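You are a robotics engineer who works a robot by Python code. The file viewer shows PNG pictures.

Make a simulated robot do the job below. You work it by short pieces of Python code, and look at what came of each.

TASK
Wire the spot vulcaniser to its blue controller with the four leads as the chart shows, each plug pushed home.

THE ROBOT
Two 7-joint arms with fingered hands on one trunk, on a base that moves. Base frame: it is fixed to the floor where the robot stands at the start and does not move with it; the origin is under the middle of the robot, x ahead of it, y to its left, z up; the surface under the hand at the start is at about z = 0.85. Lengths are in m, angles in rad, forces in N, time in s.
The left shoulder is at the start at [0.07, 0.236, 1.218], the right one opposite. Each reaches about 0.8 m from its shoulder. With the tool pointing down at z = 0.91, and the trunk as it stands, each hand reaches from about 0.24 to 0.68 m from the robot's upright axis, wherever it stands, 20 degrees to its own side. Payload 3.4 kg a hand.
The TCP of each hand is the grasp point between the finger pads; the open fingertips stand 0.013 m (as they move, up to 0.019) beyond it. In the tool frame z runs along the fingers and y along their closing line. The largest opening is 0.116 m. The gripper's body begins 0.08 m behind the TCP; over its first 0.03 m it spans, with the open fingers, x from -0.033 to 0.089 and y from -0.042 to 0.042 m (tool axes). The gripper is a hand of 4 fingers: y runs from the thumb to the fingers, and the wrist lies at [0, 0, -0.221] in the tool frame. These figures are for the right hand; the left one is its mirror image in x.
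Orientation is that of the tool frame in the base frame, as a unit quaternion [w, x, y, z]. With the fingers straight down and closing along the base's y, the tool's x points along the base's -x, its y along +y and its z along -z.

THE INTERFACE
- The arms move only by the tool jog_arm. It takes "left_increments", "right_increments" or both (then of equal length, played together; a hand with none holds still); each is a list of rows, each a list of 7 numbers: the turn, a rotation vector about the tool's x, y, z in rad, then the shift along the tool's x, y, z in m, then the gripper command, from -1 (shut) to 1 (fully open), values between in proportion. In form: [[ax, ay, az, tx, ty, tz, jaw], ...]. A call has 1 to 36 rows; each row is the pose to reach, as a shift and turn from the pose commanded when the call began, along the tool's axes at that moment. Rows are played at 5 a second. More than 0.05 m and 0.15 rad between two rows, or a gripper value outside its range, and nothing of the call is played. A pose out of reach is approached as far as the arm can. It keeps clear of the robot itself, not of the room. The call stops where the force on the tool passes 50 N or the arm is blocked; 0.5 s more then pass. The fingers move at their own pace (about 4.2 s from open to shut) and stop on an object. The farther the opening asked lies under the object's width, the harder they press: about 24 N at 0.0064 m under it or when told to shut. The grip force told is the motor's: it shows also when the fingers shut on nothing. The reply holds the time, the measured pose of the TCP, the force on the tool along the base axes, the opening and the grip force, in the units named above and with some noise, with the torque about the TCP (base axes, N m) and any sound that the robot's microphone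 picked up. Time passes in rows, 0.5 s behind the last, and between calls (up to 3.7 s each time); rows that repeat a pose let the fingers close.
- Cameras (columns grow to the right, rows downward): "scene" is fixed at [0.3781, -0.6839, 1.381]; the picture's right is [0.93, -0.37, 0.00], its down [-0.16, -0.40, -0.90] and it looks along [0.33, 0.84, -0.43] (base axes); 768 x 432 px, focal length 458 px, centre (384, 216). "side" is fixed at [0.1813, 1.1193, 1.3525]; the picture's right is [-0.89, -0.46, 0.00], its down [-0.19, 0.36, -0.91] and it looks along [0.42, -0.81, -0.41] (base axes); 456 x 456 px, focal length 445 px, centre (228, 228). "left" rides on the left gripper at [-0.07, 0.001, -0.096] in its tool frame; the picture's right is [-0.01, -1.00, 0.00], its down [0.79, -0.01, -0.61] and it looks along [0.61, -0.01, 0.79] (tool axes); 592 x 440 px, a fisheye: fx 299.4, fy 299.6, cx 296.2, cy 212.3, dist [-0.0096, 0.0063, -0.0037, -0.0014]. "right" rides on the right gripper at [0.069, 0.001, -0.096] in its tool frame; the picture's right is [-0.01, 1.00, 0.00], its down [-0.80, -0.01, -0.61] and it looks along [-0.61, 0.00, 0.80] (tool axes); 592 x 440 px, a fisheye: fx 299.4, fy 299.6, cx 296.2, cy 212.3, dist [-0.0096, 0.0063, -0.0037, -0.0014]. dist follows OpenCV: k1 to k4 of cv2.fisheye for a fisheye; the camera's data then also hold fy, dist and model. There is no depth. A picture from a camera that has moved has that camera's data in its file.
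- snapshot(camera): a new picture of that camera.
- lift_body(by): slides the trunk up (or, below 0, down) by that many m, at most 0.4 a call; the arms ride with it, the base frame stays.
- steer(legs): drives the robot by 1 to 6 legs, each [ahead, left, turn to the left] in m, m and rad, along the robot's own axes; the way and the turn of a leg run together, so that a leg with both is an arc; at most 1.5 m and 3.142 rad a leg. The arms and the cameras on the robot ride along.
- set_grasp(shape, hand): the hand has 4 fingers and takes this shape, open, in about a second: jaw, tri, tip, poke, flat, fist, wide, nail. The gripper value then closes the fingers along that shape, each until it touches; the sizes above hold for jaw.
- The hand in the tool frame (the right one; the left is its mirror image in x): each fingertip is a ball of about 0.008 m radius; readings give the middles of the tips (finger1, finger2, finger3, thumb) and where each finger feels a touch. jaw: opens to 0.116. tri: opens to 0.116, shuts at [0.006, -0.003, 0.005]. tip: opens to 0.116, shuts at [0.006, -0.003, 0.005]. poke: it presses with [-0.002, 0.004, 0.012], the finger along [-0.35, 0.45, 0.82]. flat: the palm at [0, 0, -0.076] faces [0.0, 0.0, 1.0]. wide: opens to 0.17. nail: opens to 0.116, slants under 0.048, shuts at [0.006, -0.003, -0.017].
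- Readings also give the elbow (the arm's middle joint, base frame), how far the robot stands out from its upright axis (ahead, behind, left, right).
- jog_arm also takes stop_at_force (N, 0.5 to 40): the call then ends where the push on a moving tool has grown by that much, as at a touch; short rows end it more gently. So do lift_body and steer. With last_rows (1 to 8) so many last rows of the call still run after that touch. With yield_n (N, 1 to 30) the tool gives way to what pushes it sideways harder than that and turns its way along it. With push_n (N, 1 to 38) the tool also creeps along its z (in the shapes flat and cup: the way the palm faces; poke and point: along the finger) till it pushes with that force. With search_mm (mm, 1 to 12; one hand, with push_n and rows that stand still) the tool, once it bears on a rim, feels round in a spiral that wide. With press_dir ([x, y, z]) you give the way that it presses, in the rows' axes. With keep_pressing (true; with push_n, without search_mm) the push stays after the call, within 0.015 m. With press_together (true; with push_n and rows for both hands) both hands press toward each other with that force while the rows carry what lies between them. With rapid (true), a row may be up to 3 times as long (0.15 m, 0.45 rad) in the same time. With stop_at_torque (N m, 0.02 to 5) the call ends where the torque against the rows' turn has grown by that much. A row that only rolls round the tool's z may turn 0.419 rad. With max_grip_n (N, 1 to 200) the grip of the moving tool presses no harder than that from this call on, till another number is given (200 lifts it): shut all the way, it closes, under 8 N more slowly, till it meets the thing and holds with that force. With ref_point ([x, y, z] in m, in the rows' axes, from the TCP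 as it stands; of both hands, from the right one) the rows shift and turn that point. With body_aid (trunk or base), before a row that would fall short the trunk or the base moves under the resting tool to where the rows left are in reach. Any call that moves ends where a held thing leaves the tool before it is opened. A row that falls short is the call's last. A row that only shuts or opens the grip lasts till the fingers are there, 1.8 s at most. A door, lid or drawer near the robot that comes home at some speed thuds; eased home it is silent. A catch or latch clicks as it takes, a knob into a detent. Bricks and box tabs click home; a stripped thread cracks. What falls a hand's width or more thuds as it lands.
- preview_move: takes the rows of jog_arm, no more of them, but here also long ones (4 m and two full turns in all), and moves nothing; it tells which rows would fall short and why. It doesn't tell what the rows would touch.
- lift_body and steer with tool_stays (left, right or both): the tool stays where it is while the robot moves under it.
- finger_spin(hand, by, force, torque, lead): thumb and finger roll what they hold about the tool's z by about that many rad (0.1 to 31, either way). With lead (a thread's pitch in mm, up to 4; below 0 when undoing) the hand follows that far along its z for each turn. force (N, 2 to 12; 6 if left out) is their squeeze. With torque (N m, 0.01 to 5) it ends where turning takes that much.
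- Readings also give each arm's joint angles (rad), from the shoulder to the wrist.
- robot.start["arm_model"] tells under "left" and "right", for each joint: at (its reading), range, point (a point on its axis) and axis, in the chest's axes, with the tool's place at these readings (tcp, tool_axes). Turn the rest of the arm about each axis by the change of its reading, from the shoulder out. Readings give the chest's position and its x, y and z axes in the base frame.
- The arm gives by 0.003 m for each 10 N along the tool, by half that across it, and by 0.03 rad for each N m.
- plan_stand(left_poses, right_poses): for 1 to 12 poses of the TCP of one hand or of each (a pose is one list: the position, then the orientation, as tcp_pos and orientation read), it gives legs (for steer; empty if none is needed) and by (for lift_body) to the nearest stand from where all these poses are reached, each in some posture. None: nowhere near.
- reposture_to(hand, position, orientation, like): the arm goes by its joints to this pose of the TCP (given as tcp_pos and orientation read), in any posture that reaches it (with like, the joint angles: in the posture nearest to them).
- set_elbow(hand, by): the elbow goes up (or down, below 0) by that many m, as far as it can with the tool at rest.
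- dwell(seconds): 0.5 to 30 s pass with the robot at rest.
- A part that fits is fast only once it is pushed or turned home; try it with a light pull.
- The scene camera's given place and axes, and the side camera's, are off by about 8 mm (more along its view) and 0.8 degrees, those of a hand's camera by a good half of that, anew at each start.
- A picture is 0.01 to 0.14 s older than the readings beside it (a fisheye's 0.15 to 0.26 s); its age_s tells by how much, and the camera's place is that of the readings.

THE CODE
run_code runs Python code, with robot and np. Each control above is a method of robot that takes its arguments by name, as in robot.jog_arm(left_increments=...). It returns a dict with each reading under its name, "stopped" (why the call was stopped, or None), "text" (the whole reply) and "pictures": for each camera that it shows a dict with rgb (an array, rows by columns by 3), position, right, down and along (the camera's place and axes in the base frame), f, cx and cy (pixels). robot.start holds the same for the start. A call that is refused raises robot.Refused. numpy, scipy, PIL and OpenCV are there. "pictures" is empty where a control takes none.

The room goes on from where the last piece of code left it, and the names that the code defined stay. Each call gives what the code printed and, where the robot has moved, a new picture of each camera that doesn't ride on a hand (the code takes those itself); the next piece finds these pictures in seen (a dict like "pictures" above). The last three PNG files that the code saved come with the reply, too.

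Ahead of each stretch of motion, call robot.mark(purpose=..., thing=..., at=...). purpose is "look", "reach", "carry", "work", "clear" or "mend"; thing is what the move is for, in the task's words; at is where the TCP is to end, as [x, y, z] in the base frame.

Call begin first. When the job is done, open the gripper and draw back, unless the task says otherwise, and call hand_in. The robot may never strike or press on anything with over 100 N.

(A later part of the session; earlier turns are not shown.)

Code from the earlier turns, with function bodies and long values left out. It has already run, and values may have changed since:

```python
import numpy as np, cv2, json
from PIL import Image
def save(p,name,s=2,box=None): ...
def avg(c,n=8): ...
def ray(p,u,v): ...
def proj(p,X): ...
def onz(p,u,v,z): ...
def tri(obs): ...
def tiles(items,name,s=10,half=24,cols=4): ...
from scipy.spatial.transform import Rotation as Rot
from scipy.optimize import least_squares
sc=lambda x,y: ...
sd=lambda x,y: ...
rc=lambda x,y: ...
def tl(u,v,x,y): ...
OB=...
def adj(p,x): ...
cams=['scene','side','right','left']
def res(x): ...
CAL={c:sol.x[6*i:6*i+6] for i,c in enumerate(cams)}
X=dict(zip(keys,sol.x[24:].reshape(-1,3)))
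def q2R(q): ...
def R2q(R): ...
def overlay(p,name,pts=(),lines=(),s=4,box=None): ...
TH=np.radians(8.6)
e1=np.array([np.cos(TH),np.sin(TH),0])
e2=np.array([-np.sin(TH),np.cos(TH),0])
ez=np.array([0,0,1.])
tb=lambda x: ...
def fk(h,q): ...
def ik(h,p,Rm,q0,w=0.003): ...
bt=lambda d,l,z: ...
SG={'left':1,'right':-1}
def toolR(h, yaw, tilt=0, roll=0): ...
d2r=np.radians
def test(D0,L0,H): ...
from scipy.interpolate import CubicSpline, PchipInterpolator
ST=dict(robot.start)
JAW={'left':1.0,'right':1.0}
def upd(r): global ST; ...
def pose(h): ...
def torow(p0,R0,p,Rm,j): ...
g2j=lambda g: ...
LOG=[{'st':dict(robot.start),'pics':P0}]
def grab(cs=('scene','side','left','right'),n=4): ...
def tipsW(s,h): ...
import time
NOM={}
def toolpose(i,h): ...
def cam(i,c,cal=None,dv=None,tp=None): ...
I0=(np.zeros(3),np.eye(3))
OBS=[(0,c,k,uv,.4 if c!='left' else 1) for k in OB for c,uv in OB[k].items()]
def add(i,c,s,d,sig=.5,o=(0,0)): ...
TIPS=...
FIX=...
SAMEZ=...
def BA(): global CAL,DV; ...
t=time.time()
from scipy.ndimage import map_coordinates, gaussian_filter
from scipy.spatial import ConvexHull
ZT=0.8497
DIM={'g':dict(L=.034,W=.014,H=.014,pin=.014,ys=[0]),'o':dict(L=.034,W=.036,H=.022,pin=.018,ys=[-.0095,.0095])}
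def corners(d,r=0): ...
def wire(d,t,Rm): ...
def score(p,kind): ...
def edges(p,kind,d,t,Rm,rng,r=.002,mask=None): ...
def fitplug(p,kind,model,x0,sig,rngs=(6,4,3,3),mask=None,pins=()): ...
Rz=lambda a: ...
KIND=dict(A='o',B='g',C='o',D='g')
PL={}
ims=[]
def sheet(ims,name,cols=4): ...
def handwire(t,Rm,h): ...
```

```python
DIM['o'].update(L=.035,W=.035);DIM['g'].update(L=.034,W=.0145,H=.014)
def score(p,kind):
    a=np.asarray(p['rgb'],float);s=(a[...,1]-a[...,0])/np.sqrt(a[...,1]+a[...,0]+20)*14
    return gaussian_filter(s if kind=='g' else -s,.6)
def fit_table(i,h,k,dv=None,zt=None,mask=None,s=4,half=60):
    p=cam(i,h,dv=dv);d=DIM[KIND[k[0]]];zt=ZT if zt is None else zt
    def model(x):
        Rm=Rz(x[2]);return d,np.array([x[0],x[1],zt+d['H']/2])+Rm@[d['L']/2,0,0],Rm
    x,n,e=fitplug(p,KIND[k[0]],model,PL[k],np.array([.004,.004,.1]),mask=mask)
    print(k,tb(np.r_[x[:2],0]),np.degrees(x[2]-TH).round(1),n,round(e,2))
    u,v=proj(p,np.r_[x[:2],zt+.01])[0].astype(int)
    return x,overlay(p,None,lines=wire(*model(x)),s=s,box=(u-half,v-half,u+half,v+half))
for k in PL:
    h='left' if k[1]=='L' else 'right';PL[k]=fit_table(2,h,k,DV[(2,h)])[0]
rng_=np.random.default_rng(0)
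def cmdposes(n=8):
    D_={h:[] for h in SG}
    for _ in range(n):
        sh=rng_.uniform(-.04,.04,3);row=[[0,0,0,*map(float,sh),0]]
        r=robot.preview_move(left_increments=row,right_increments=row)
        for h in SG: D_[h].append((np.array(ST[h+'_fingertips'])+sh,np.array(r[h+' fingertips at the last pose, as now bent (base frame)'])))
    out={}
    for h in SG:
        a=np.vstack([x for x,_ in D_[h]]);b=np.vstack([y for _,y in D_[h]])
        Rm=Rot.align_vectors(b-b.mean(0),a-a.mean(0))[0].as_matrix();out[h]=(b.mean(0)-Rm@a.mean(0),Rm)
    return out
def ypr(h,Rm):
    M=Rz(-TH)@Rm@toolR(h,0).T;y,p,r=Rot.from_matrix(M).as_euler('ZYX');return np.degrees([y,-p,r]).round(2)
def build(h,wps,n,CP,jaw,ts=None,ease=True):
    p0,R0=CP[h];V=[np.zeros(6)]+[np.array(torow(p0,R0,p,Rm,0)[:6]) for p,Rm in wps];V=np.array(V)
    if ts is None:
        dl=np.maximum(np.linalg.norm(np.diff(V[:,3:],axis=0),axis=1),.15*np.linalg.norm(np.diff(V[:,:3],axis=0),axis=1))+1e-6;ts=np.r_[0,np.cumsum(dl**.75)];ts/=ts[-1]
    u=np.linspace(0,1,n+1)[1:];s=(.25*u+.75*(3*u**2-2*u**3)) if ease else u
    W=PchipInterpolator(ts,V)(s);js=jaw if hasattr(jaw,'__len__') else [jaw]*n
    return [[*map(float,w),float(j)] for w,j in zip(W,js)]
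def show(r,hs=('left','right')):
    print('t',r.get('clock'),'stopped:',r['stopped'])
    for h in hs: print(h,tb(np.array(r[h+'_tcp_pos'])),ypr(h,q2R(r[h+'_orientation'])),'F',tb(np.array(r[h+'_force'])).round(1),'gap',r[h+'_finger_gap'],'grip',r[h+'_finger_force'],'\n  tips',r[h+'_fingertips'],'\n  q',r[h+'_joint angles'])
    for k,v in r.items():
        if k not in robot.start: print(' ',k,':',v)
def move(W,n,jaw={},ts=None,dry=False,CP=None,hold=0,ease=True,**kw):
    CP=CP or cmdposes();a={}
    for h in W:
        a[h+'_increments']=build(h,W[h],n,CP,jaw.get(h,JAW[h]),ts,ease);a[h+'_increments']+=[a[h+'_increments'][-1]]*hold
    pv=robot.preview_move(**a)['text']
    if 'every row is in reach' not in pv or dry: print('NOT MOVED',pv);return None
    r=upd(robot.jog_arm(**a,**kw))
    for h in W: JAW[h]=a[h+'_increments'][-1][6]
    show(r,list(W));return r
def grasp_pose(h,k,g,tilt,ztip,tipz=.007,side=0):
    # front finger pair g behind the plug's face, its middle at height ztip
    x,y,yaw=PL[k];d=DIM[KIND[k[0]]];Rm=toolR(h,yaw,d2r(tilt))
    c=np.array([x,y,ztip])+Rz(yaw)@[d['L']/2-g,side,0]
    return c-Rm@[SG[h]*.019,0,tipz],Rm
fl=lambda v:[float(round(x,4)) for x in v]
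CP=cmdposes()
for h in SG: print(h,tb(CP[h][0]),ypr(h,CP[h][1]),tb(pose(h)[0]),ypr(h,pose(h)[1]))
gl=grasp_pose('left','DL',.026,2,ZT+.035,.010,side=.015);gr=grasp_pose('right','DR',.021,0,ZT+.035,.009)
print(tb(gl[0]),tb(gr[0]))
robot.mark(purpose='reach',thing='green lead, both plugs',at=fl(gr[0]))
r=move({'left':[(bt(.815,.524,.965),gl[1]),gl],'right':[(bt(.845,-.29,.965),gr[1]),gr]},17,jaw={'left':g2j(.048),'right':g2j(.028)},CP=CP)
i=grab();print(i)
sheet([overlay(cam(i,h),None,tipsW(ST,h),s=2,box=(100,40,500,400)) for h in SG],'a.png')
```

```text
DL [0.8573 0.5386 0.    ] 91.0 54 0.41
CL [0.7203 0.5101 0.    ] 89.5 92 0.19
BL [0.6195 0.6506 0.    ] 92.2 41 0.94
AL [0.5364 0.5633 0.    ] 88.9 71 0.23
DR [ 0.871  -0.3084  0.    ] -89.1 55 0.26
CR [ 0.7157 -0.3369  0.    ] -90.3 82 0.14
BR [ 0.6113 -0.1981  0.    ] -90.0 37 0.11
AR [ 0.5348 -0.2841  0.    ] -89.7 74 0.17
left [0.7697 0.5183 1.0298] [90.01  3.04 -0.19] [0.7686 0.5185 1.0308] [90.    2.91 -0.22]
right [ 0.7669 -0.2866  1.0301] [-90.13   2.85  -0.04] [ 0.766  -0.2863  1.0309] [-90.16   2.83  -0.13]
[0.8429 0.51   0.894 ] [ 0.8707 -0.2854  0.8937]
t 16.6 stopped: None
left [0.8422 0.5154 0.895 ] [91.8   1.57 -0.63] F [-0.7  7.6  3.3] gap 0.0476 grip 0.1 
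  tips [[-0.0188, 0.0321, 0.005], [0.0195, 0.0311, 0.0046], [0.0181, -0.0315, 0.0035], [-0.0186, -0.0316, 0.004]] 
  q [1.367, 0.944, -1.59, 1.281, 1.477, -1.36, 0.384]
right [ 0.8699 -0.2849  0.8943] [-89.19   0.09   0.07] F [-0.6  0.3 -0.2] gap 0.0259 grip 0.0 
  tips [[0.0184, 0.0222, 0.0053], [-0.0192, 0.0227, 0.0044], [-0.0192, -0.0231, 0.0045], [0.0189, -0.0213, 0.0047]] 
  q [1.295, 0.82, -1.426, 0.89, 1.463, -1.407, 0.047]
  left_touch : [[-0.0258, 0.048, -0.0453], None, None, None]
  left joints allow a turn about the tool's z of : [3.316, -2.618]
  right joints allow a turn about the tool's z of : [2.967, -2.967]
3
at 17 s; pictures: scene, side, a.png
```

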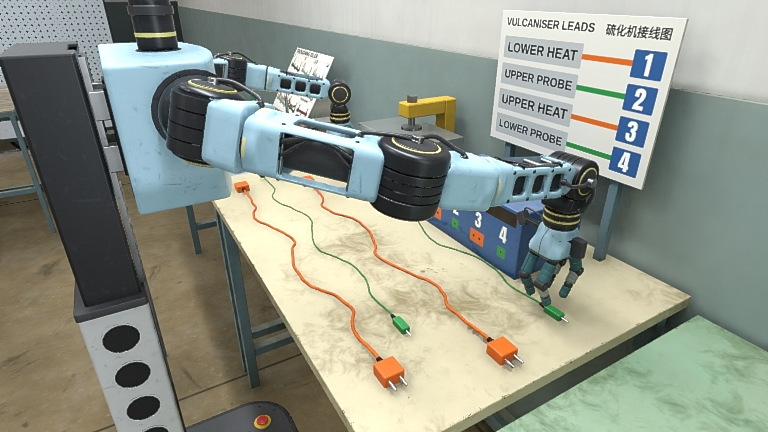

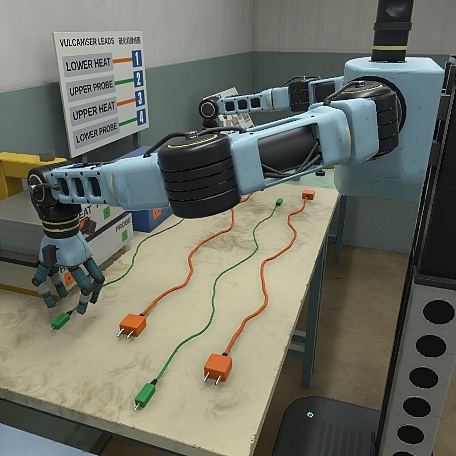

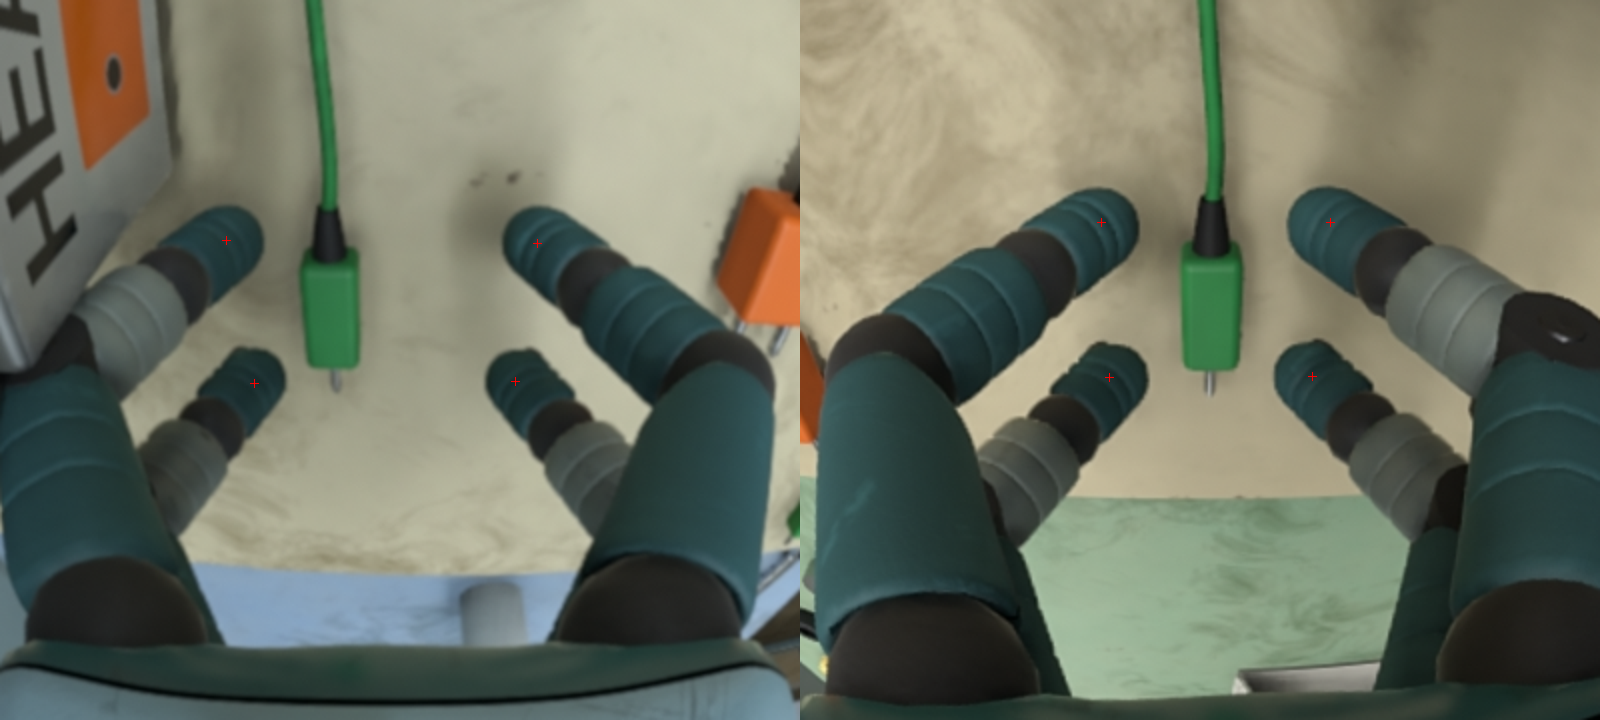

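```python
ims=[]
for h,k in [('left','DL'),('right','DR')]:
    x,im=fit_table(3,h,k,s=5,half=70);PL[k]=x;ims.append(im)
print('speck',tri([(cam(2,'left',dv=DV[(2,'left')]),627/2.5,159/2.5),(cam(3,'left'),100+513/2,40+177/2)]))
CP=cmdposes()
for h in SG: print(h,tb(CP[h][0]),ypr(h,CP[h][1]))
gr=grasp_pose('right','DR',.021,0,ZT+.0115,.005)
Rl=toolR('left',TH+d2r(88),d2r(2))
robot.mark(purpose='reach',thing='green lead, both plugs',at=fl(gr[0]))
r=move({'left':[(bt(.843,.5195,.888),Rl),(bt(.843,.5195,ZT+.0172),Rl)],'right':[(gr[0]+.02*ez,gr[1]),gr]},6,CP=CP,hold=1)
i=grab();print(i)
for h,k in [('left','DL'),('right','DR')]:
    x,im=fit_table(i,h,k,s=4,half=100);ims.append(im)
sheet(ims,'a.png',2)
sheet([overlay(cam(i,'scene'),None,tipsW(ST,'right'),(),8,(495,250,595,350)),overlay(cam(i,'side'),None,tipsW(ST,'left'),(),8,(20,250,120,350))],'b.png')
```

```text
DL [0.857  0.5386 0.    ] 91.4 81 0.15
DR [ 0.8708 -0.3083  0.    ] -89.0 85 0.81
speck (array([0.7258, 0.6136, 0.85  ]), [0.0001, 0.0001])
left [0.8425 0.5105 0.8942] [90.97  1.79 -0.07]
right [ 0.8704 -0.2851  0.8934] [-88.64  -0.39   0.19]
t 19.1 stopped: None
left [0.8434 0.5212 0.8668] [88.13  2.28  0.19] F [ 0.1  0.5 -0.7] gap 0.0474 grip 0.0 
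  tips [[-0.0193, 0.0321, 0.005], [0.0195, 0.0311, 0.0046], [0.0181, -0.0315, 0.0035], [-0.0186, -0.0316, 0.004]] 
  q [1.312, 0.909, -1.597, 1.211, 1.464, -1.312, 0.295]
right [ 0.8697 -0.2871  0.866 ] [-89.27   0.38  -0.28] F [-0.6  0.2  0.5] gap 0.0259 grip 0.1 
  tips [[0.0184, 0.0222, 0.0053], [-0.0192, 0.0227, 0.0044], [-0.0192, -0.0231, 0.0045], [0.0189, -0.0213, 0.0047]] 
  q [1.271, 0.784, -1.475, 0.831, 1.482, -1.344, 0.031]
  left_touch : [[-0.0283, 0.0485, -0.0441], None, None, None]
  left joints allow a turn about the tool's z of : [3.142, -2.618]
  right joints allow a turn about the tool's z of : [2.967, -2.967]
4
DL [0.8569 0.5398 0.    ] 91.7 92 0.17
DR [ 0.871  -0.3091  0.    ] -89.2 97 1.15
at 19 s; pictures: scene, side, a.png, b.png
```

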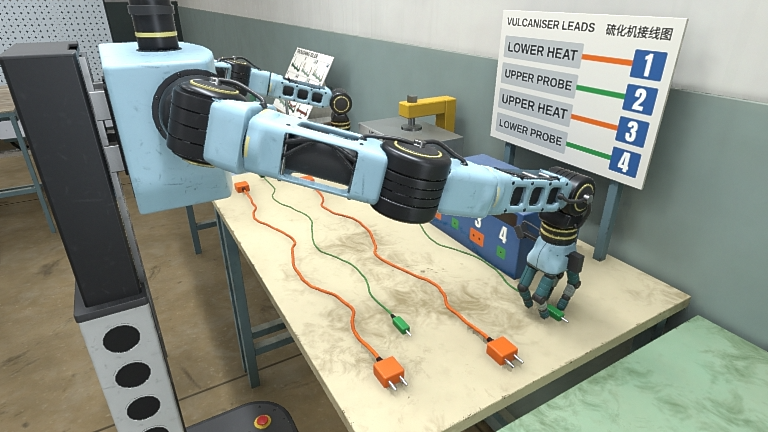

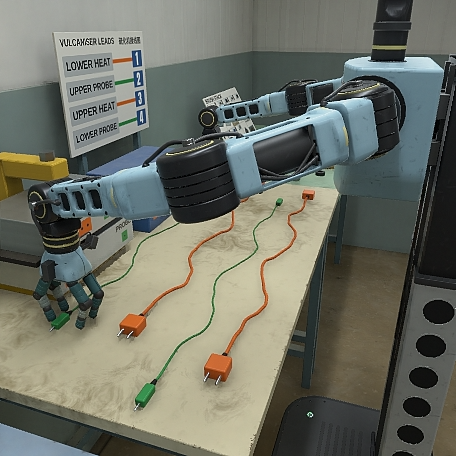

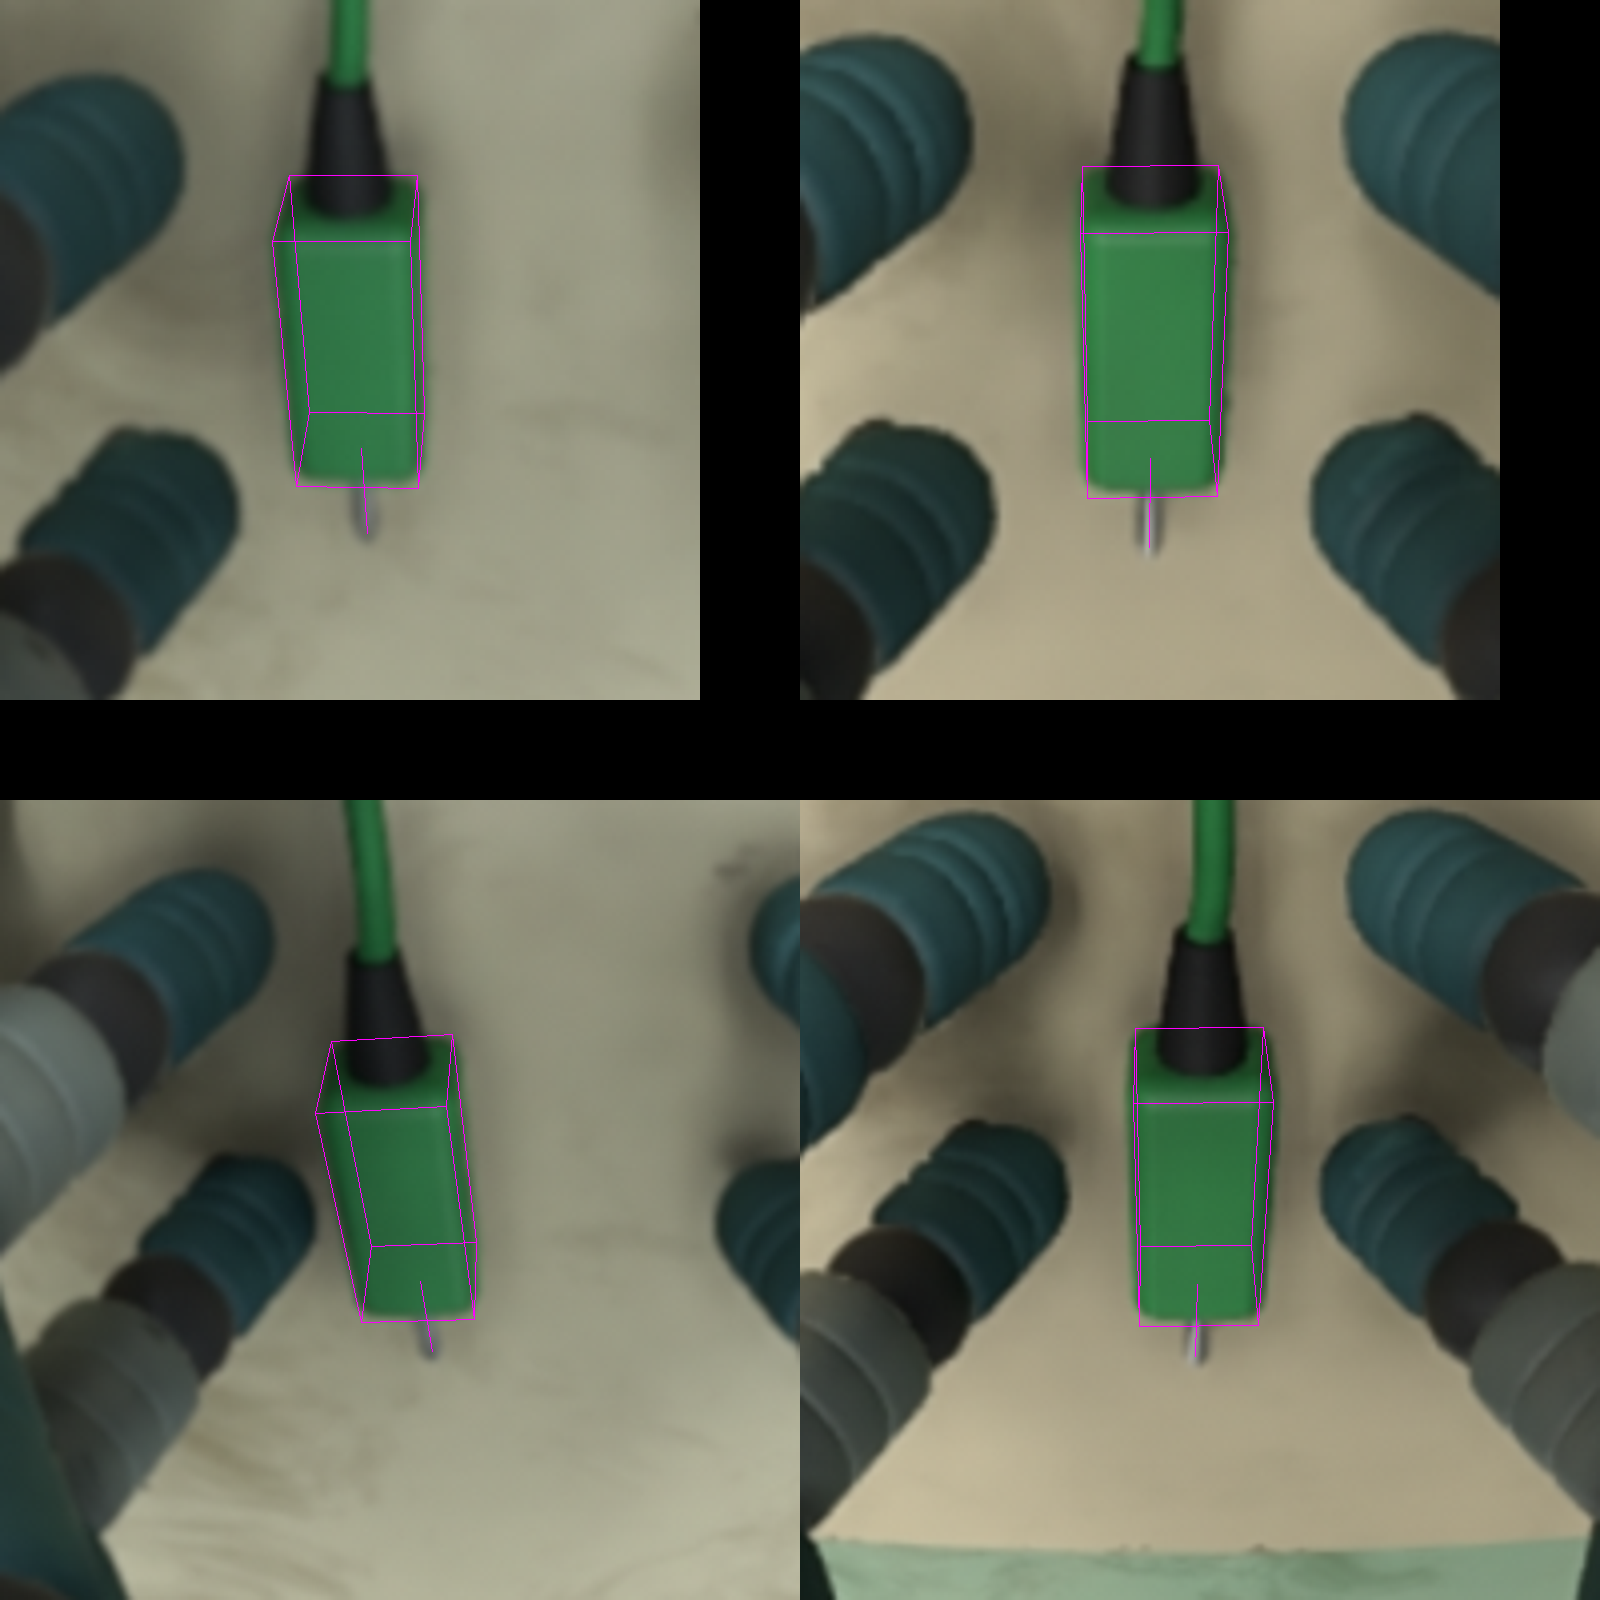

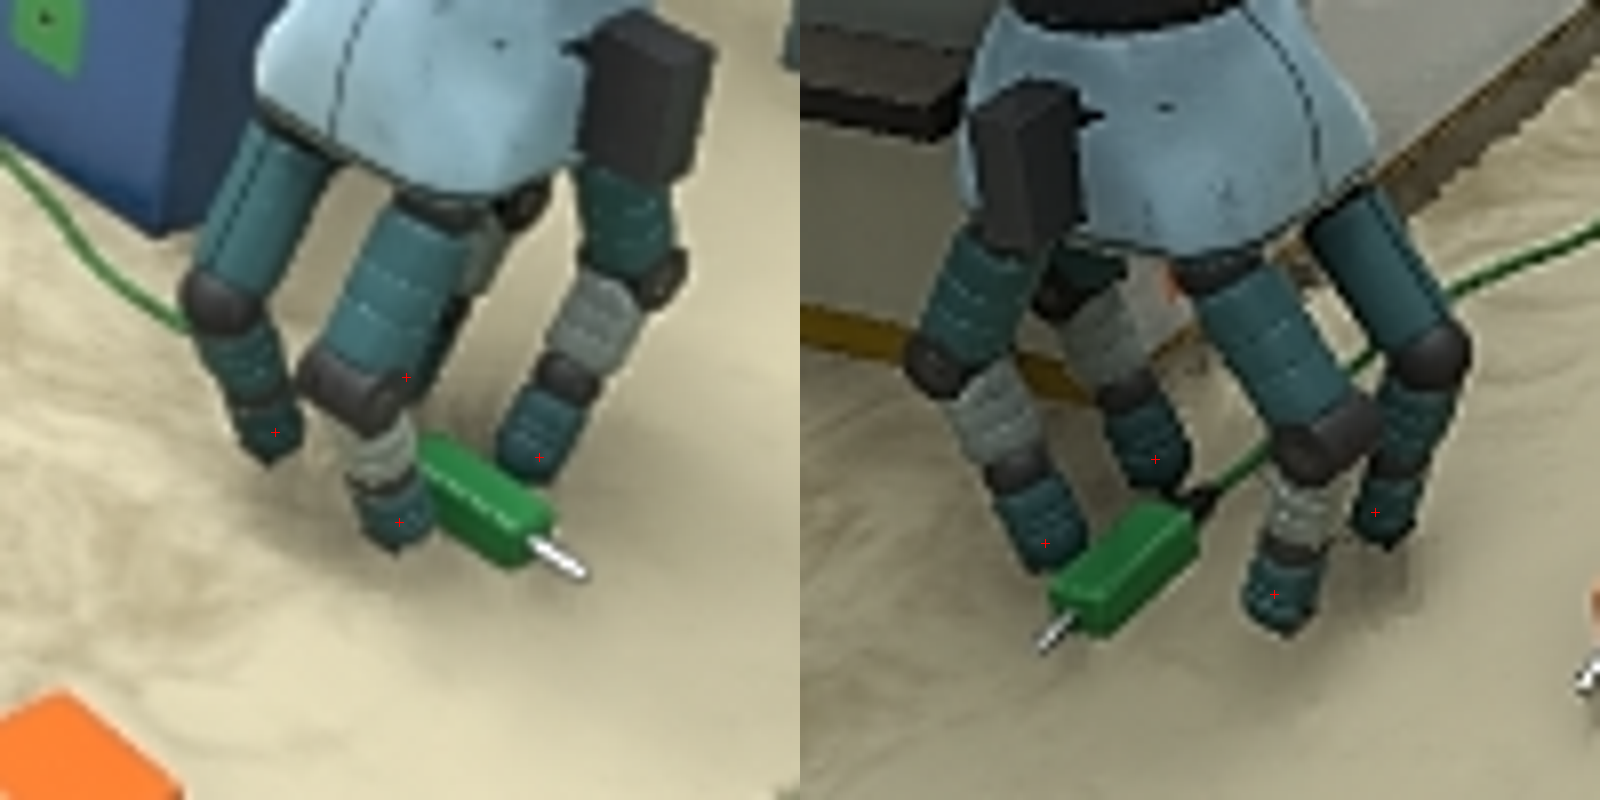

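```python
ZT=.850;DIM['g'].update(W=.015,H=.015,pin=.015)
def cmdposes(n=10):
    D_={h:[] for h in SG};sh=rng_.uniform(-.12,.12,(n//2,3));sh=np.vstack([sh,-sh+rng_.uniform(-.001,.001,sh.shape)])
    for s in sh:
        row=[[0,0,0,*map(float,s),0]];r=robot.preview_move(left_increments=row,right_increments=row)
        for h in SG: D_[h].append(np.mean(r[h+' fingertips at the last pose, as now bent (base frame)'],0))
    out={}
    for h in SG:
        b=np.array(D_[h]);Rm=Rot.align_vectors(b-b.mean(0),sh-sh.mean(0))[0].as_matrix();out[h]=(b.mean(0)-Rm@(sh.mean(0)+np.mean(ST[h+'_fingertips'],0)),Rm)
    return out
t=time.time();CP=cmdposes();print(time.time()-t)
for h in SG: print(h,tb(CP[h][0]),ypr(h,CP[h][1]))
PL['DR']=fit_table(4,'right','DR')[0]
gr=grasp_pose('right','DR',.021,0,ZT+.0098,.005)
Rl=toolR('left',TH+d2r(89),d2r(2));Rl2=toolR('left',TH+d2r(91),d2r(2))
robot.mark(purpose='reach',thing='green lead, both plugs',at=fl(gr[0]))
r=move({'left':[(bt(.833,.5185,ZT+.0165),Rl),(bt(.825,.511,ZT+.016),Rl2)],'right':[gr,gr]},7,ts=[0,.5,1],CP=CP,hold=1,
       jaw={'left':[g2j(.048)]*3+[g2j(.032)]*4,'right':[g2j(.028)]*2+[g2j(.007)]*5})
i=grab();print(i)
sheet([overlay(cam(i,h),None,tipsW(ST,h),s=4,box=(200,120,400,320)) for h in SG],'a.png')
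```

```text
5.777410268783569
left [0.8428 0.5196 0.8669] [88.04  2.21  0.04]
right [ 0.8704 -0.2855  0.8662] [-89.41   0.29  -0.24]
DR [ 0.8709 -0.3077  0.    ] -89.2 101 0.32
t 21.3 stopped: None
left [0.8254 0.511  0.8666] [90.81  2.02 -0.09] F [0.6 0.5 0.3] gap 0.0317 grip 0.0 
  tips [[-0.019, 0.0241, 0.0053], [0.019, 0.0246, 0.0053], [0.0188, -0.0239, 0.0054], [-0.0186, -0.023, 0.0054]] 
  q [1.302, 0.972, -1.595, 1.342, 1.44, -1.307, 0.415]
right [ 0.8708 -0.2852  0.8647] [-89.19   0.07  -0.09] F [0.2 0.4 0.3] gap 0.0109 grip 16.3 
  tips [[0.0186, 0.0041, 0.0006], [-0.0189, 0.0128, 0.0042], [-0.0191, -0.0131, 0.0041], [0.0187, -0.0087, 0.0017]] 
  q [1.265, 0.78, -1.47, 0.824, 1.487, -1.339, 0.026]
  right_touch : [None, [-0.0192, 0.0084, 0.0043], [-0.018, -0.0081, 0.0033], None]
  left joints allow a turn about the tool's z of : [3.316, -2.618]
  right joints allow a turn about the tool's z of : [2.967, -2.967]
5
at 21 s; pictures: scene, side, a.png
```

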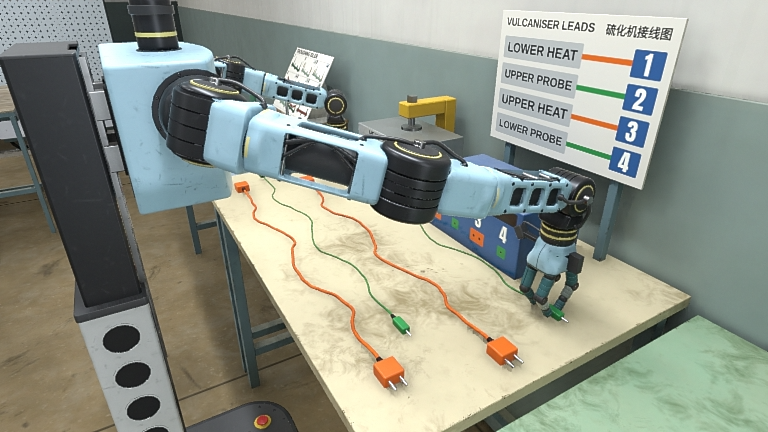

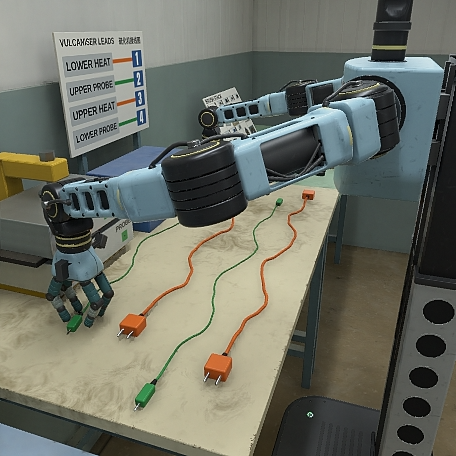

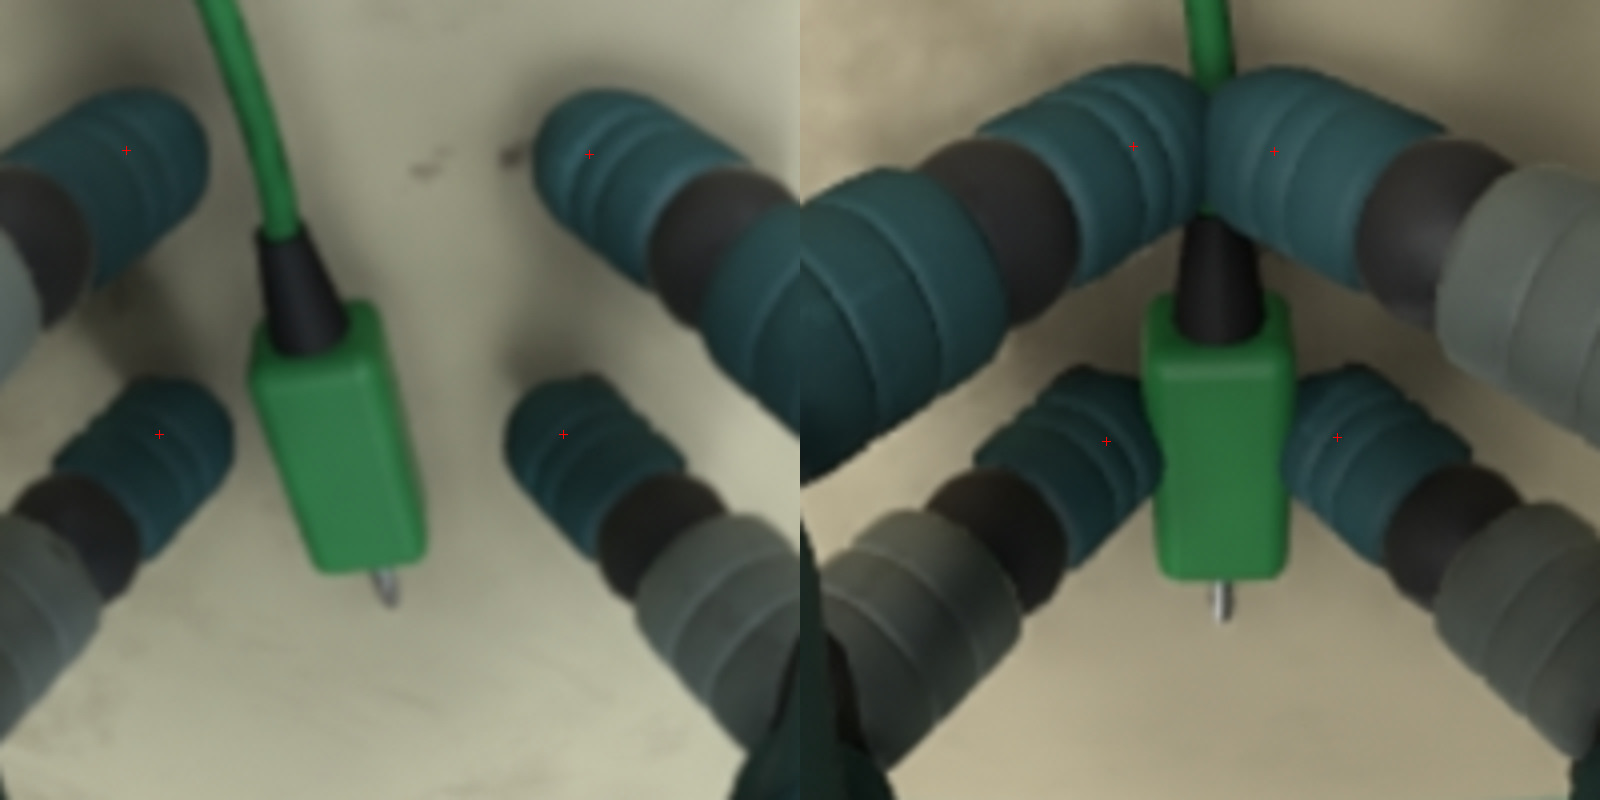

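```python
PL['DL']=np.r_[bt(.831,.539,0)[:2],TH+d2r(100)]
PL['DL'],im=fit_table(5,'left','DL')
CP=cmdposes()
x=PL['DL'].copy();c=np.r_[x[:2],ZT+.0112]+Rz(x[2])@[.017-.025,0,0];Rl=toolR('left',x[2]-d2r(1),d2r(2));gl=(c-Rl@[.019,0,.005],Rl);print(tb(gl[0]))
robot.mark(purpose='reach',thing='green lead, left plug',at=fl(gl[0]))
r=move({'left':[gl]},3,CP=CP,hold=3,jaw={'left':[g2j(.032),g2j(.026),g2j(.004)]})
i=grab();print(i)
sheet([im,overlay(cam(i,'left'),None,tipsW(ST,'left'),s=4,box=(200,120,400,320))],'a.png')
```

```text
DL [0.8278 0.5355 0.    ] 102.0 94 0.68
[0.8332 0.5089 0.8655]
t 23.1 stopped: None
left [0.8342 0.509  0.8643] [100.77   2.19   0.28] F [-0.1  0.2  1.1] gap 0.009 grip 17.8 
  tips [[-0.0196, 0.0072, 0.0017], [0.0191, 0.0135, 0.0034], [0.0181, -0.013, 0.0048], [-0.0186, -0.0082, 0.0026]] 
  q [1.295, 0.927, -1.581, 1.274, 1.445, -1.325, 0.562]
  left_mean force : [-0.11, -0.12, 0.51]
  left_touch : [None, [0.0186, 0.0076, 0.0039], [0.0195, -0.0079, 0.0038], None]
  right_mean force : [-0.04, 0.14, 0.22]
  right_touch : [None, [-0.0191, 0.008, 0.005], [-0.0179, -0.008, 0.0052], None]
  left joints allow a turn about the tool's z of : [3.491, -2.443]
6
at 23 s; pictures: scene, side, a.png
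```

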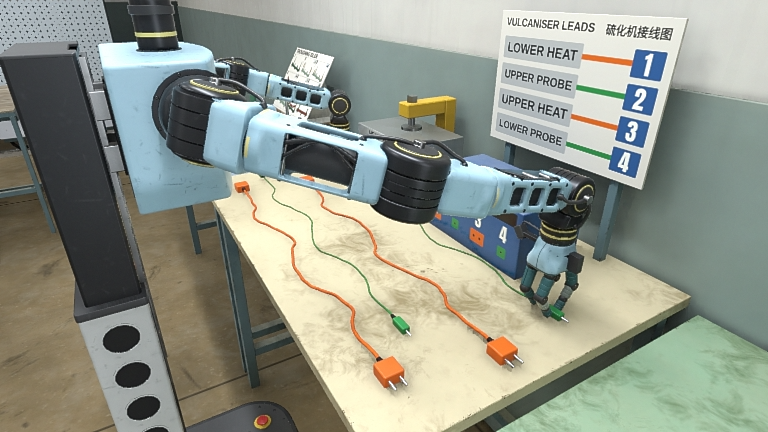

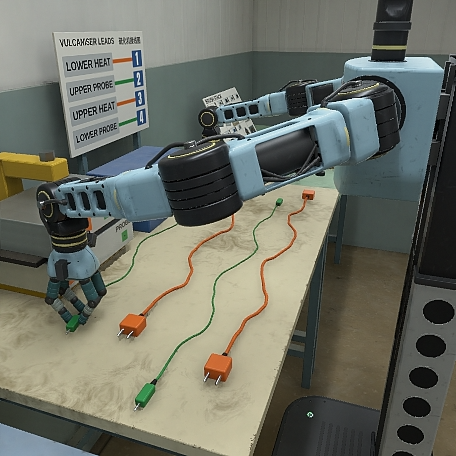

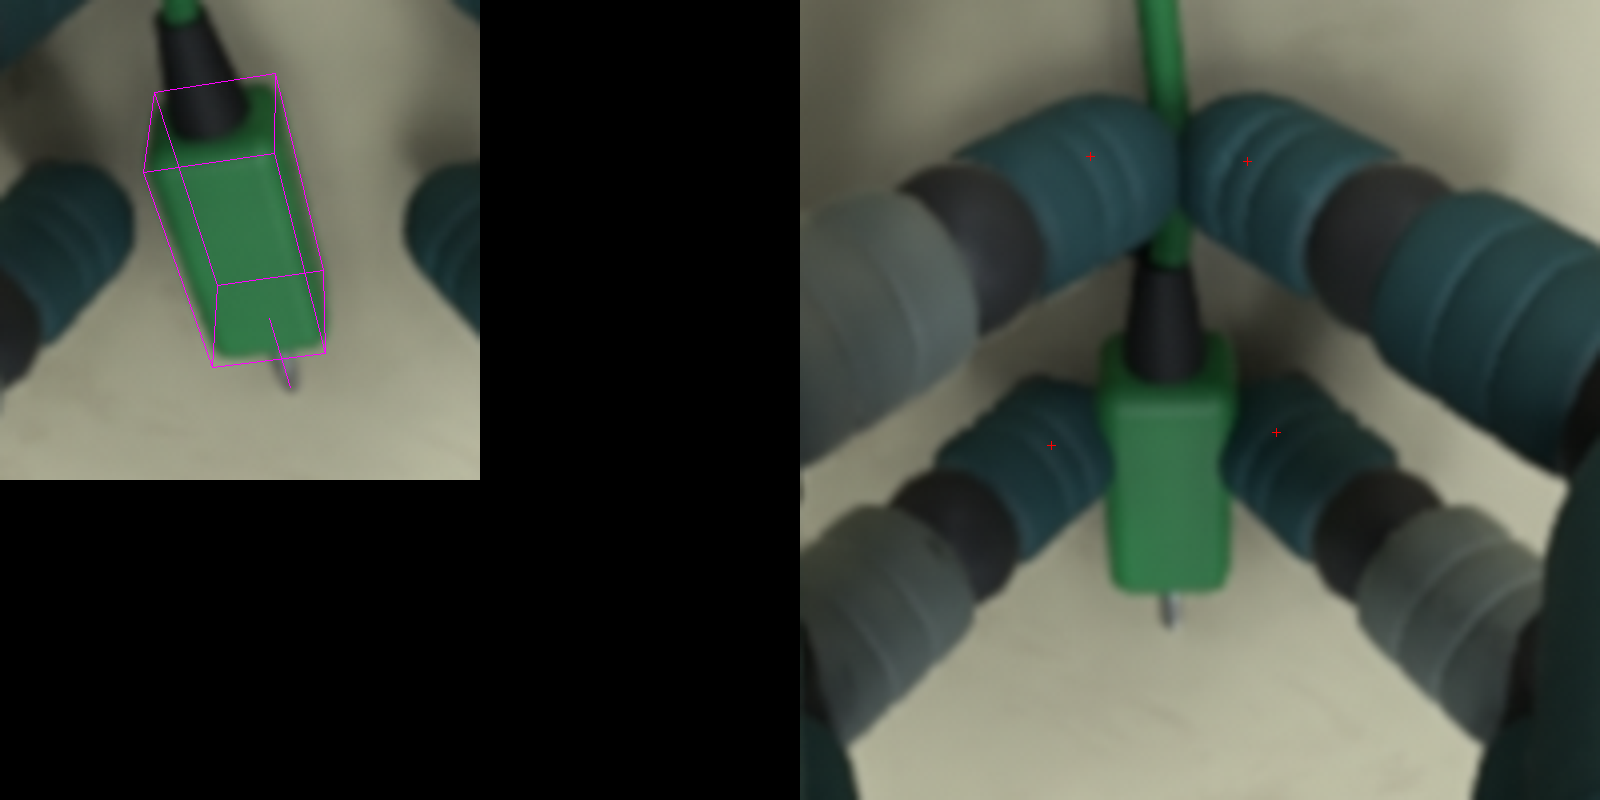

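```python
def fmask(i,h,rad=24):
    uv=proj(cam(i,h,tp=I0),LOG[i]['st'][h+'_fingertips'])
    return lambda u:np.min(np.linalg.norm(uv-u,axis=1))<rad+2 or np.min(np.linalg.norm(uv+[0,8]-u,axis=1))<rad
INH={}
def inhand_from_table(i,h,k):
    x,im=fit_table(i,h,k,mask=fmask(i,h));d=DIM[KIND[k[0]]];t,Rm=toolpose(i,h)
    o=np.r_[x[:2],ZT+d['H']/2]+Rz(x[2])@[d['L']/2,0,0];INH[h]=(Rm.T@(o-t),Rm.T@Rz(x[2]),KIND[k[0]]);print(h,'face in tool',INH[h][0],'axis',INH[h][1][:,0]);return im
ims=[inhand_from_table(6,'left','DL'),inhand_from_table(6,'right','DR')]
def sock_pose(h,s,gap,dl=0,dz=0):
    # tool pose with the plug level and square, its pin tips `gap` in front of the socket
    o,Rp,kind=INH[h];Rm=Rz(TH)@Rp.T;return X[s]-e1*(gap+DIM[kind]['pin'])+e2*dl+ez*dz-Rm@o,Rm
pl=sock_pose('left','LP',.02);pr=sock_pose('right','C4',.02);print(tb(pl[0]),ypr('left',pl[1]),tb(pr[0]),ypr('right',pr[1]))
wp=lambda h,d,l,z,yaw,tilt=1:(bt(d,l,z),toolR(h,TH+d2r(yaw),d2r(tilt)))
robot.mark(purpose='carry',thing='green lead to LOWER PROBE and socket 4',at=fl(pr[0]))
r=move({'left':[wp('left',.81,.507,.905,90,2),wp('left',.725,.44,.955,48,2),wp('left',.715,.31,.95,12,2),wp('left',.77,.253,.917,0,2),pl],
        'right':[wp('right',.84,-.287,.905,-83,0),wp('right',.735,-.25,.955,-48,0),wp('right',.72,-.175,.95,-12,0),wp('right',.775,-.146,.913,0,0),pr]},26,hold=1)
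i=grab();print(i)
def sockpts(s): return [X[s+'l'],X[s+'r']] if s+'l' in X else [X[s]]
def plugW(i,h):
    t,Rm=toolpose(i,h);o,Rp,kind=INH[h];return DIM[kind],t+Rm@o,Rm@Rp
def look(i,socks,box=(196,160,396,360)):
    sheet([overlay(cam(i,h),None,sockpts(s),wire(*plugW(i,h)),s=4,box=box) for h,s in socks.items()],'a.png')
    ims=[]
    for c in ['side','scene']:
        for h,s in socks.items():
            u,v=proj(cam(i,c),X[s]-.03*e1)[0].astype(int);ims.append(overlay(cam(i,c),None,sockpts(s),wire(*plugW(i,h)),s=10,box=(u-40,v-30,u+40,v+30)))
    sheet(ims,'b.png',2)
look(i,{'left':'LP','right':'C4'})
```

```text
DL [0.829  0.5346 0.    ] 101.6 27 0.16
left face in tool [ 0.0429 -0.0006  0.0085] axis [ 0.9992 -0.013   0.0366]
DR [ 0.8707 -0.3069  0.    ] -87.8 36 0.18
right face in tool [-0.0394 -0.      0.0077] axis [-0.9996  0.0265  0.0009]
[0.8114 0.2498 0.9061] [-0.75  2.09  0.26] [ 0.8143 -0.1435  0.9041] [-1.52  0.05 -0.1 ]
Traceback (most recent call last):
  File "code19", line 16, in <module>
    r=move({'left':[wp('left',.81,.507,.905,90,2),wp('left',.725,.44,.955,48,2),wp('left',.715,.31,.95,12,2),wp('left',.77,.253,.917,0,2),pl],
  File "code15", line 48, in move
    r=upd(robot.jog_arm(**a,**kw))
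          ~~~~~~~~~~~~~^^^^^^^^^^
Refused: row 10 steps farther than a row can; nothing moved
at 23 s; pictures: scene, side
```

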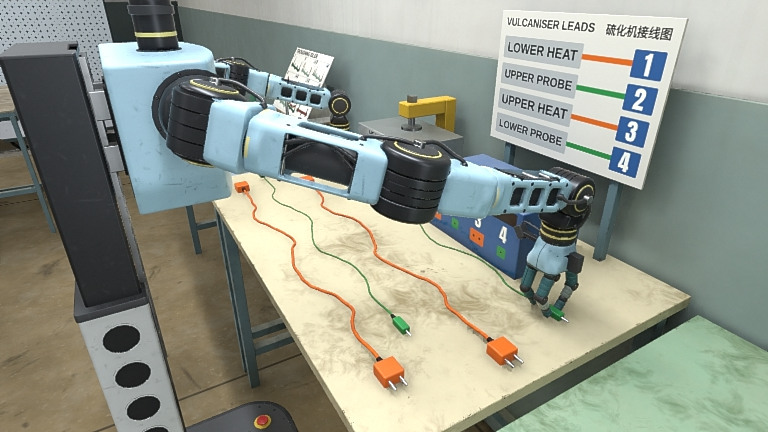

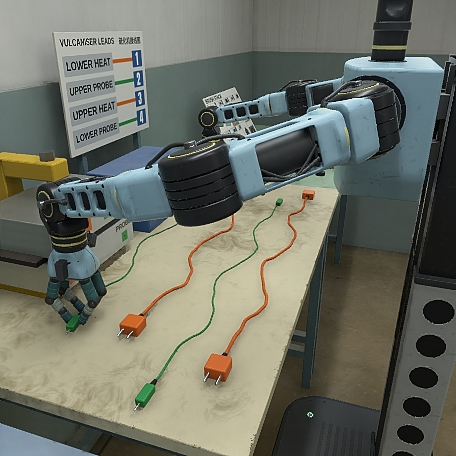

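```python
def steps_ok(rows):
    a=np.vstack([np.zeros(7),rows]);d=np.diff(a,axis=0);return np.linalg.norm(d[:,:3],axis=1).max()<.147 and np.linalg.norm(d[:,3:6],axis=1).max()<.049
def move(W,n,jaw={},ts=None,dry=False,CP=None,hold=0,ease=True,**kw):
    CP=CP or cmdposes()
    while True:
        a={}
        for h in W:
            j=jaw.get(h,JAW[h])
            if hasattr(j,'__len__'): j=list(j)+[j[-1]]*(n-len(j))
            rows=build(h,W[h],n,CP,j,ts,ease);a[h+'_increments']=rows+[rows[-1]]*hold
        if all(steps_ok(v) for v in a.values()): break
        n+=1
    pv=robot.preview_move(**a)['text']
    if 'every row is in reach' not in pv or dry: raise RuntimeError('NOT MOVED '+pv)
    r=upd(robot.jog_arm(**a,**kw))
    for h in W: JAW[h]=a[h+'_increments'][-1][6]
    print('rows',n);show(r,list(W));return r
def sockpts(s): return [X[s+'l'],X[s+'r']] if s+'l' in X else [X[s]]
def plugW(i,h):
    t,Rm=toolpose(i,h);o,Rp,kind=INH[h];return DIM[kind],t+Rm@o,Rm@Rp
def look(i,socks,box=(196,160,396,360)):
    sheet([overlay(cam(i,h),None,sockpts(s),wire(*plugW(i,h)),s=4,box=box) for h,s in socks.items()],'a.png')
    ims=[]
    for c in ['side','scene']:
        for h,s in socks.items():
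            u,v=proj(cam(i,c),X[s]-.03*e1)[0].astype(int);ims.append(overlay(cam(i,c),None,sockpts(s),wire(*plugW(i,h)),s=10,box=(u-40,v-30,u+40,v+30)))
    sheet(ims,'b.png',2)
robot.mark(purpose='carry',thing='green lead to LOWER PROBE and socket 4',at=fl(pr[0]))
r=move({'left':[wp('left',.81,.507,.905,88,2),wp('left',.725,.44,.955,50,2),wp('left',.715,.31,.95,14,2),wp('left',.77,.253,.917,0,2),pl],
        'right':[wp('right',.84,-.287,.905,-80,0),wp('right',.735,-.25,.955,-46,0),wp('right',.72,-.175,.95,-14,0),wp('right',.775,-.146,.913,-2,0),pr]},25,hold=1)
i=grab();print(i)
look(i,{'left':'LP','right':'C4'})
```

```text
rows 27
t 24.2 stopped: stopped in row 3 (right hand): the held thing left the tool; the commanded pose is now the measured one
left [0.8252 0.5106 0.8811] [96.51  1.88 -0.  ] F [-0.4  1.1  1.1] gap 0.009 grip 17.8 
  tips [[-0.0186, 0.0054, 0.0016], [0.0191, 0.0135, 0.0034], [0.0181, -0.013, 0.0048], [-0.0186, -0.0082, 0.0026]] 
  q [1.318, 0.981, -1.569, 1.36, 1.442, -1.349, 0.515]
right [ 0.8619 -0.2857  0.8789] [-87.15   0.15  -0.18] F [-0.2  0.1  0.8] gap 0.0082 grip 0.0 
  tips [[0.0188, 0.0135, 0.0051], [-0.0191, 0.0135, 0.006], [-0.0189, -0.0143, 0.0062], [0.0192, -0.011, 0.0036]] 
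  q [1.279, 0.848, -1.466, 0.937, 1.478, -1.367, 0.035]
  left_touch : [None, [0.0193, 0.0082, 0.004], [0.019, -0.0074, 0.0047], None]
  right_touch : [None, [-0.0191, 0.0076, 0.0064], [-0.0188, -0.0087, 0.0063], None]
  left joints allow a turn about the tool's z of : [3.491, -2.443]
  right joints allow a turn about the tool's z of : [2.967, -2.967]
  stopped in row 3 (right hand) : the held thing left the tool; the commanded pose is now the measured one
7
at 24 s; pictures: scene, side, a.png, b.png
```

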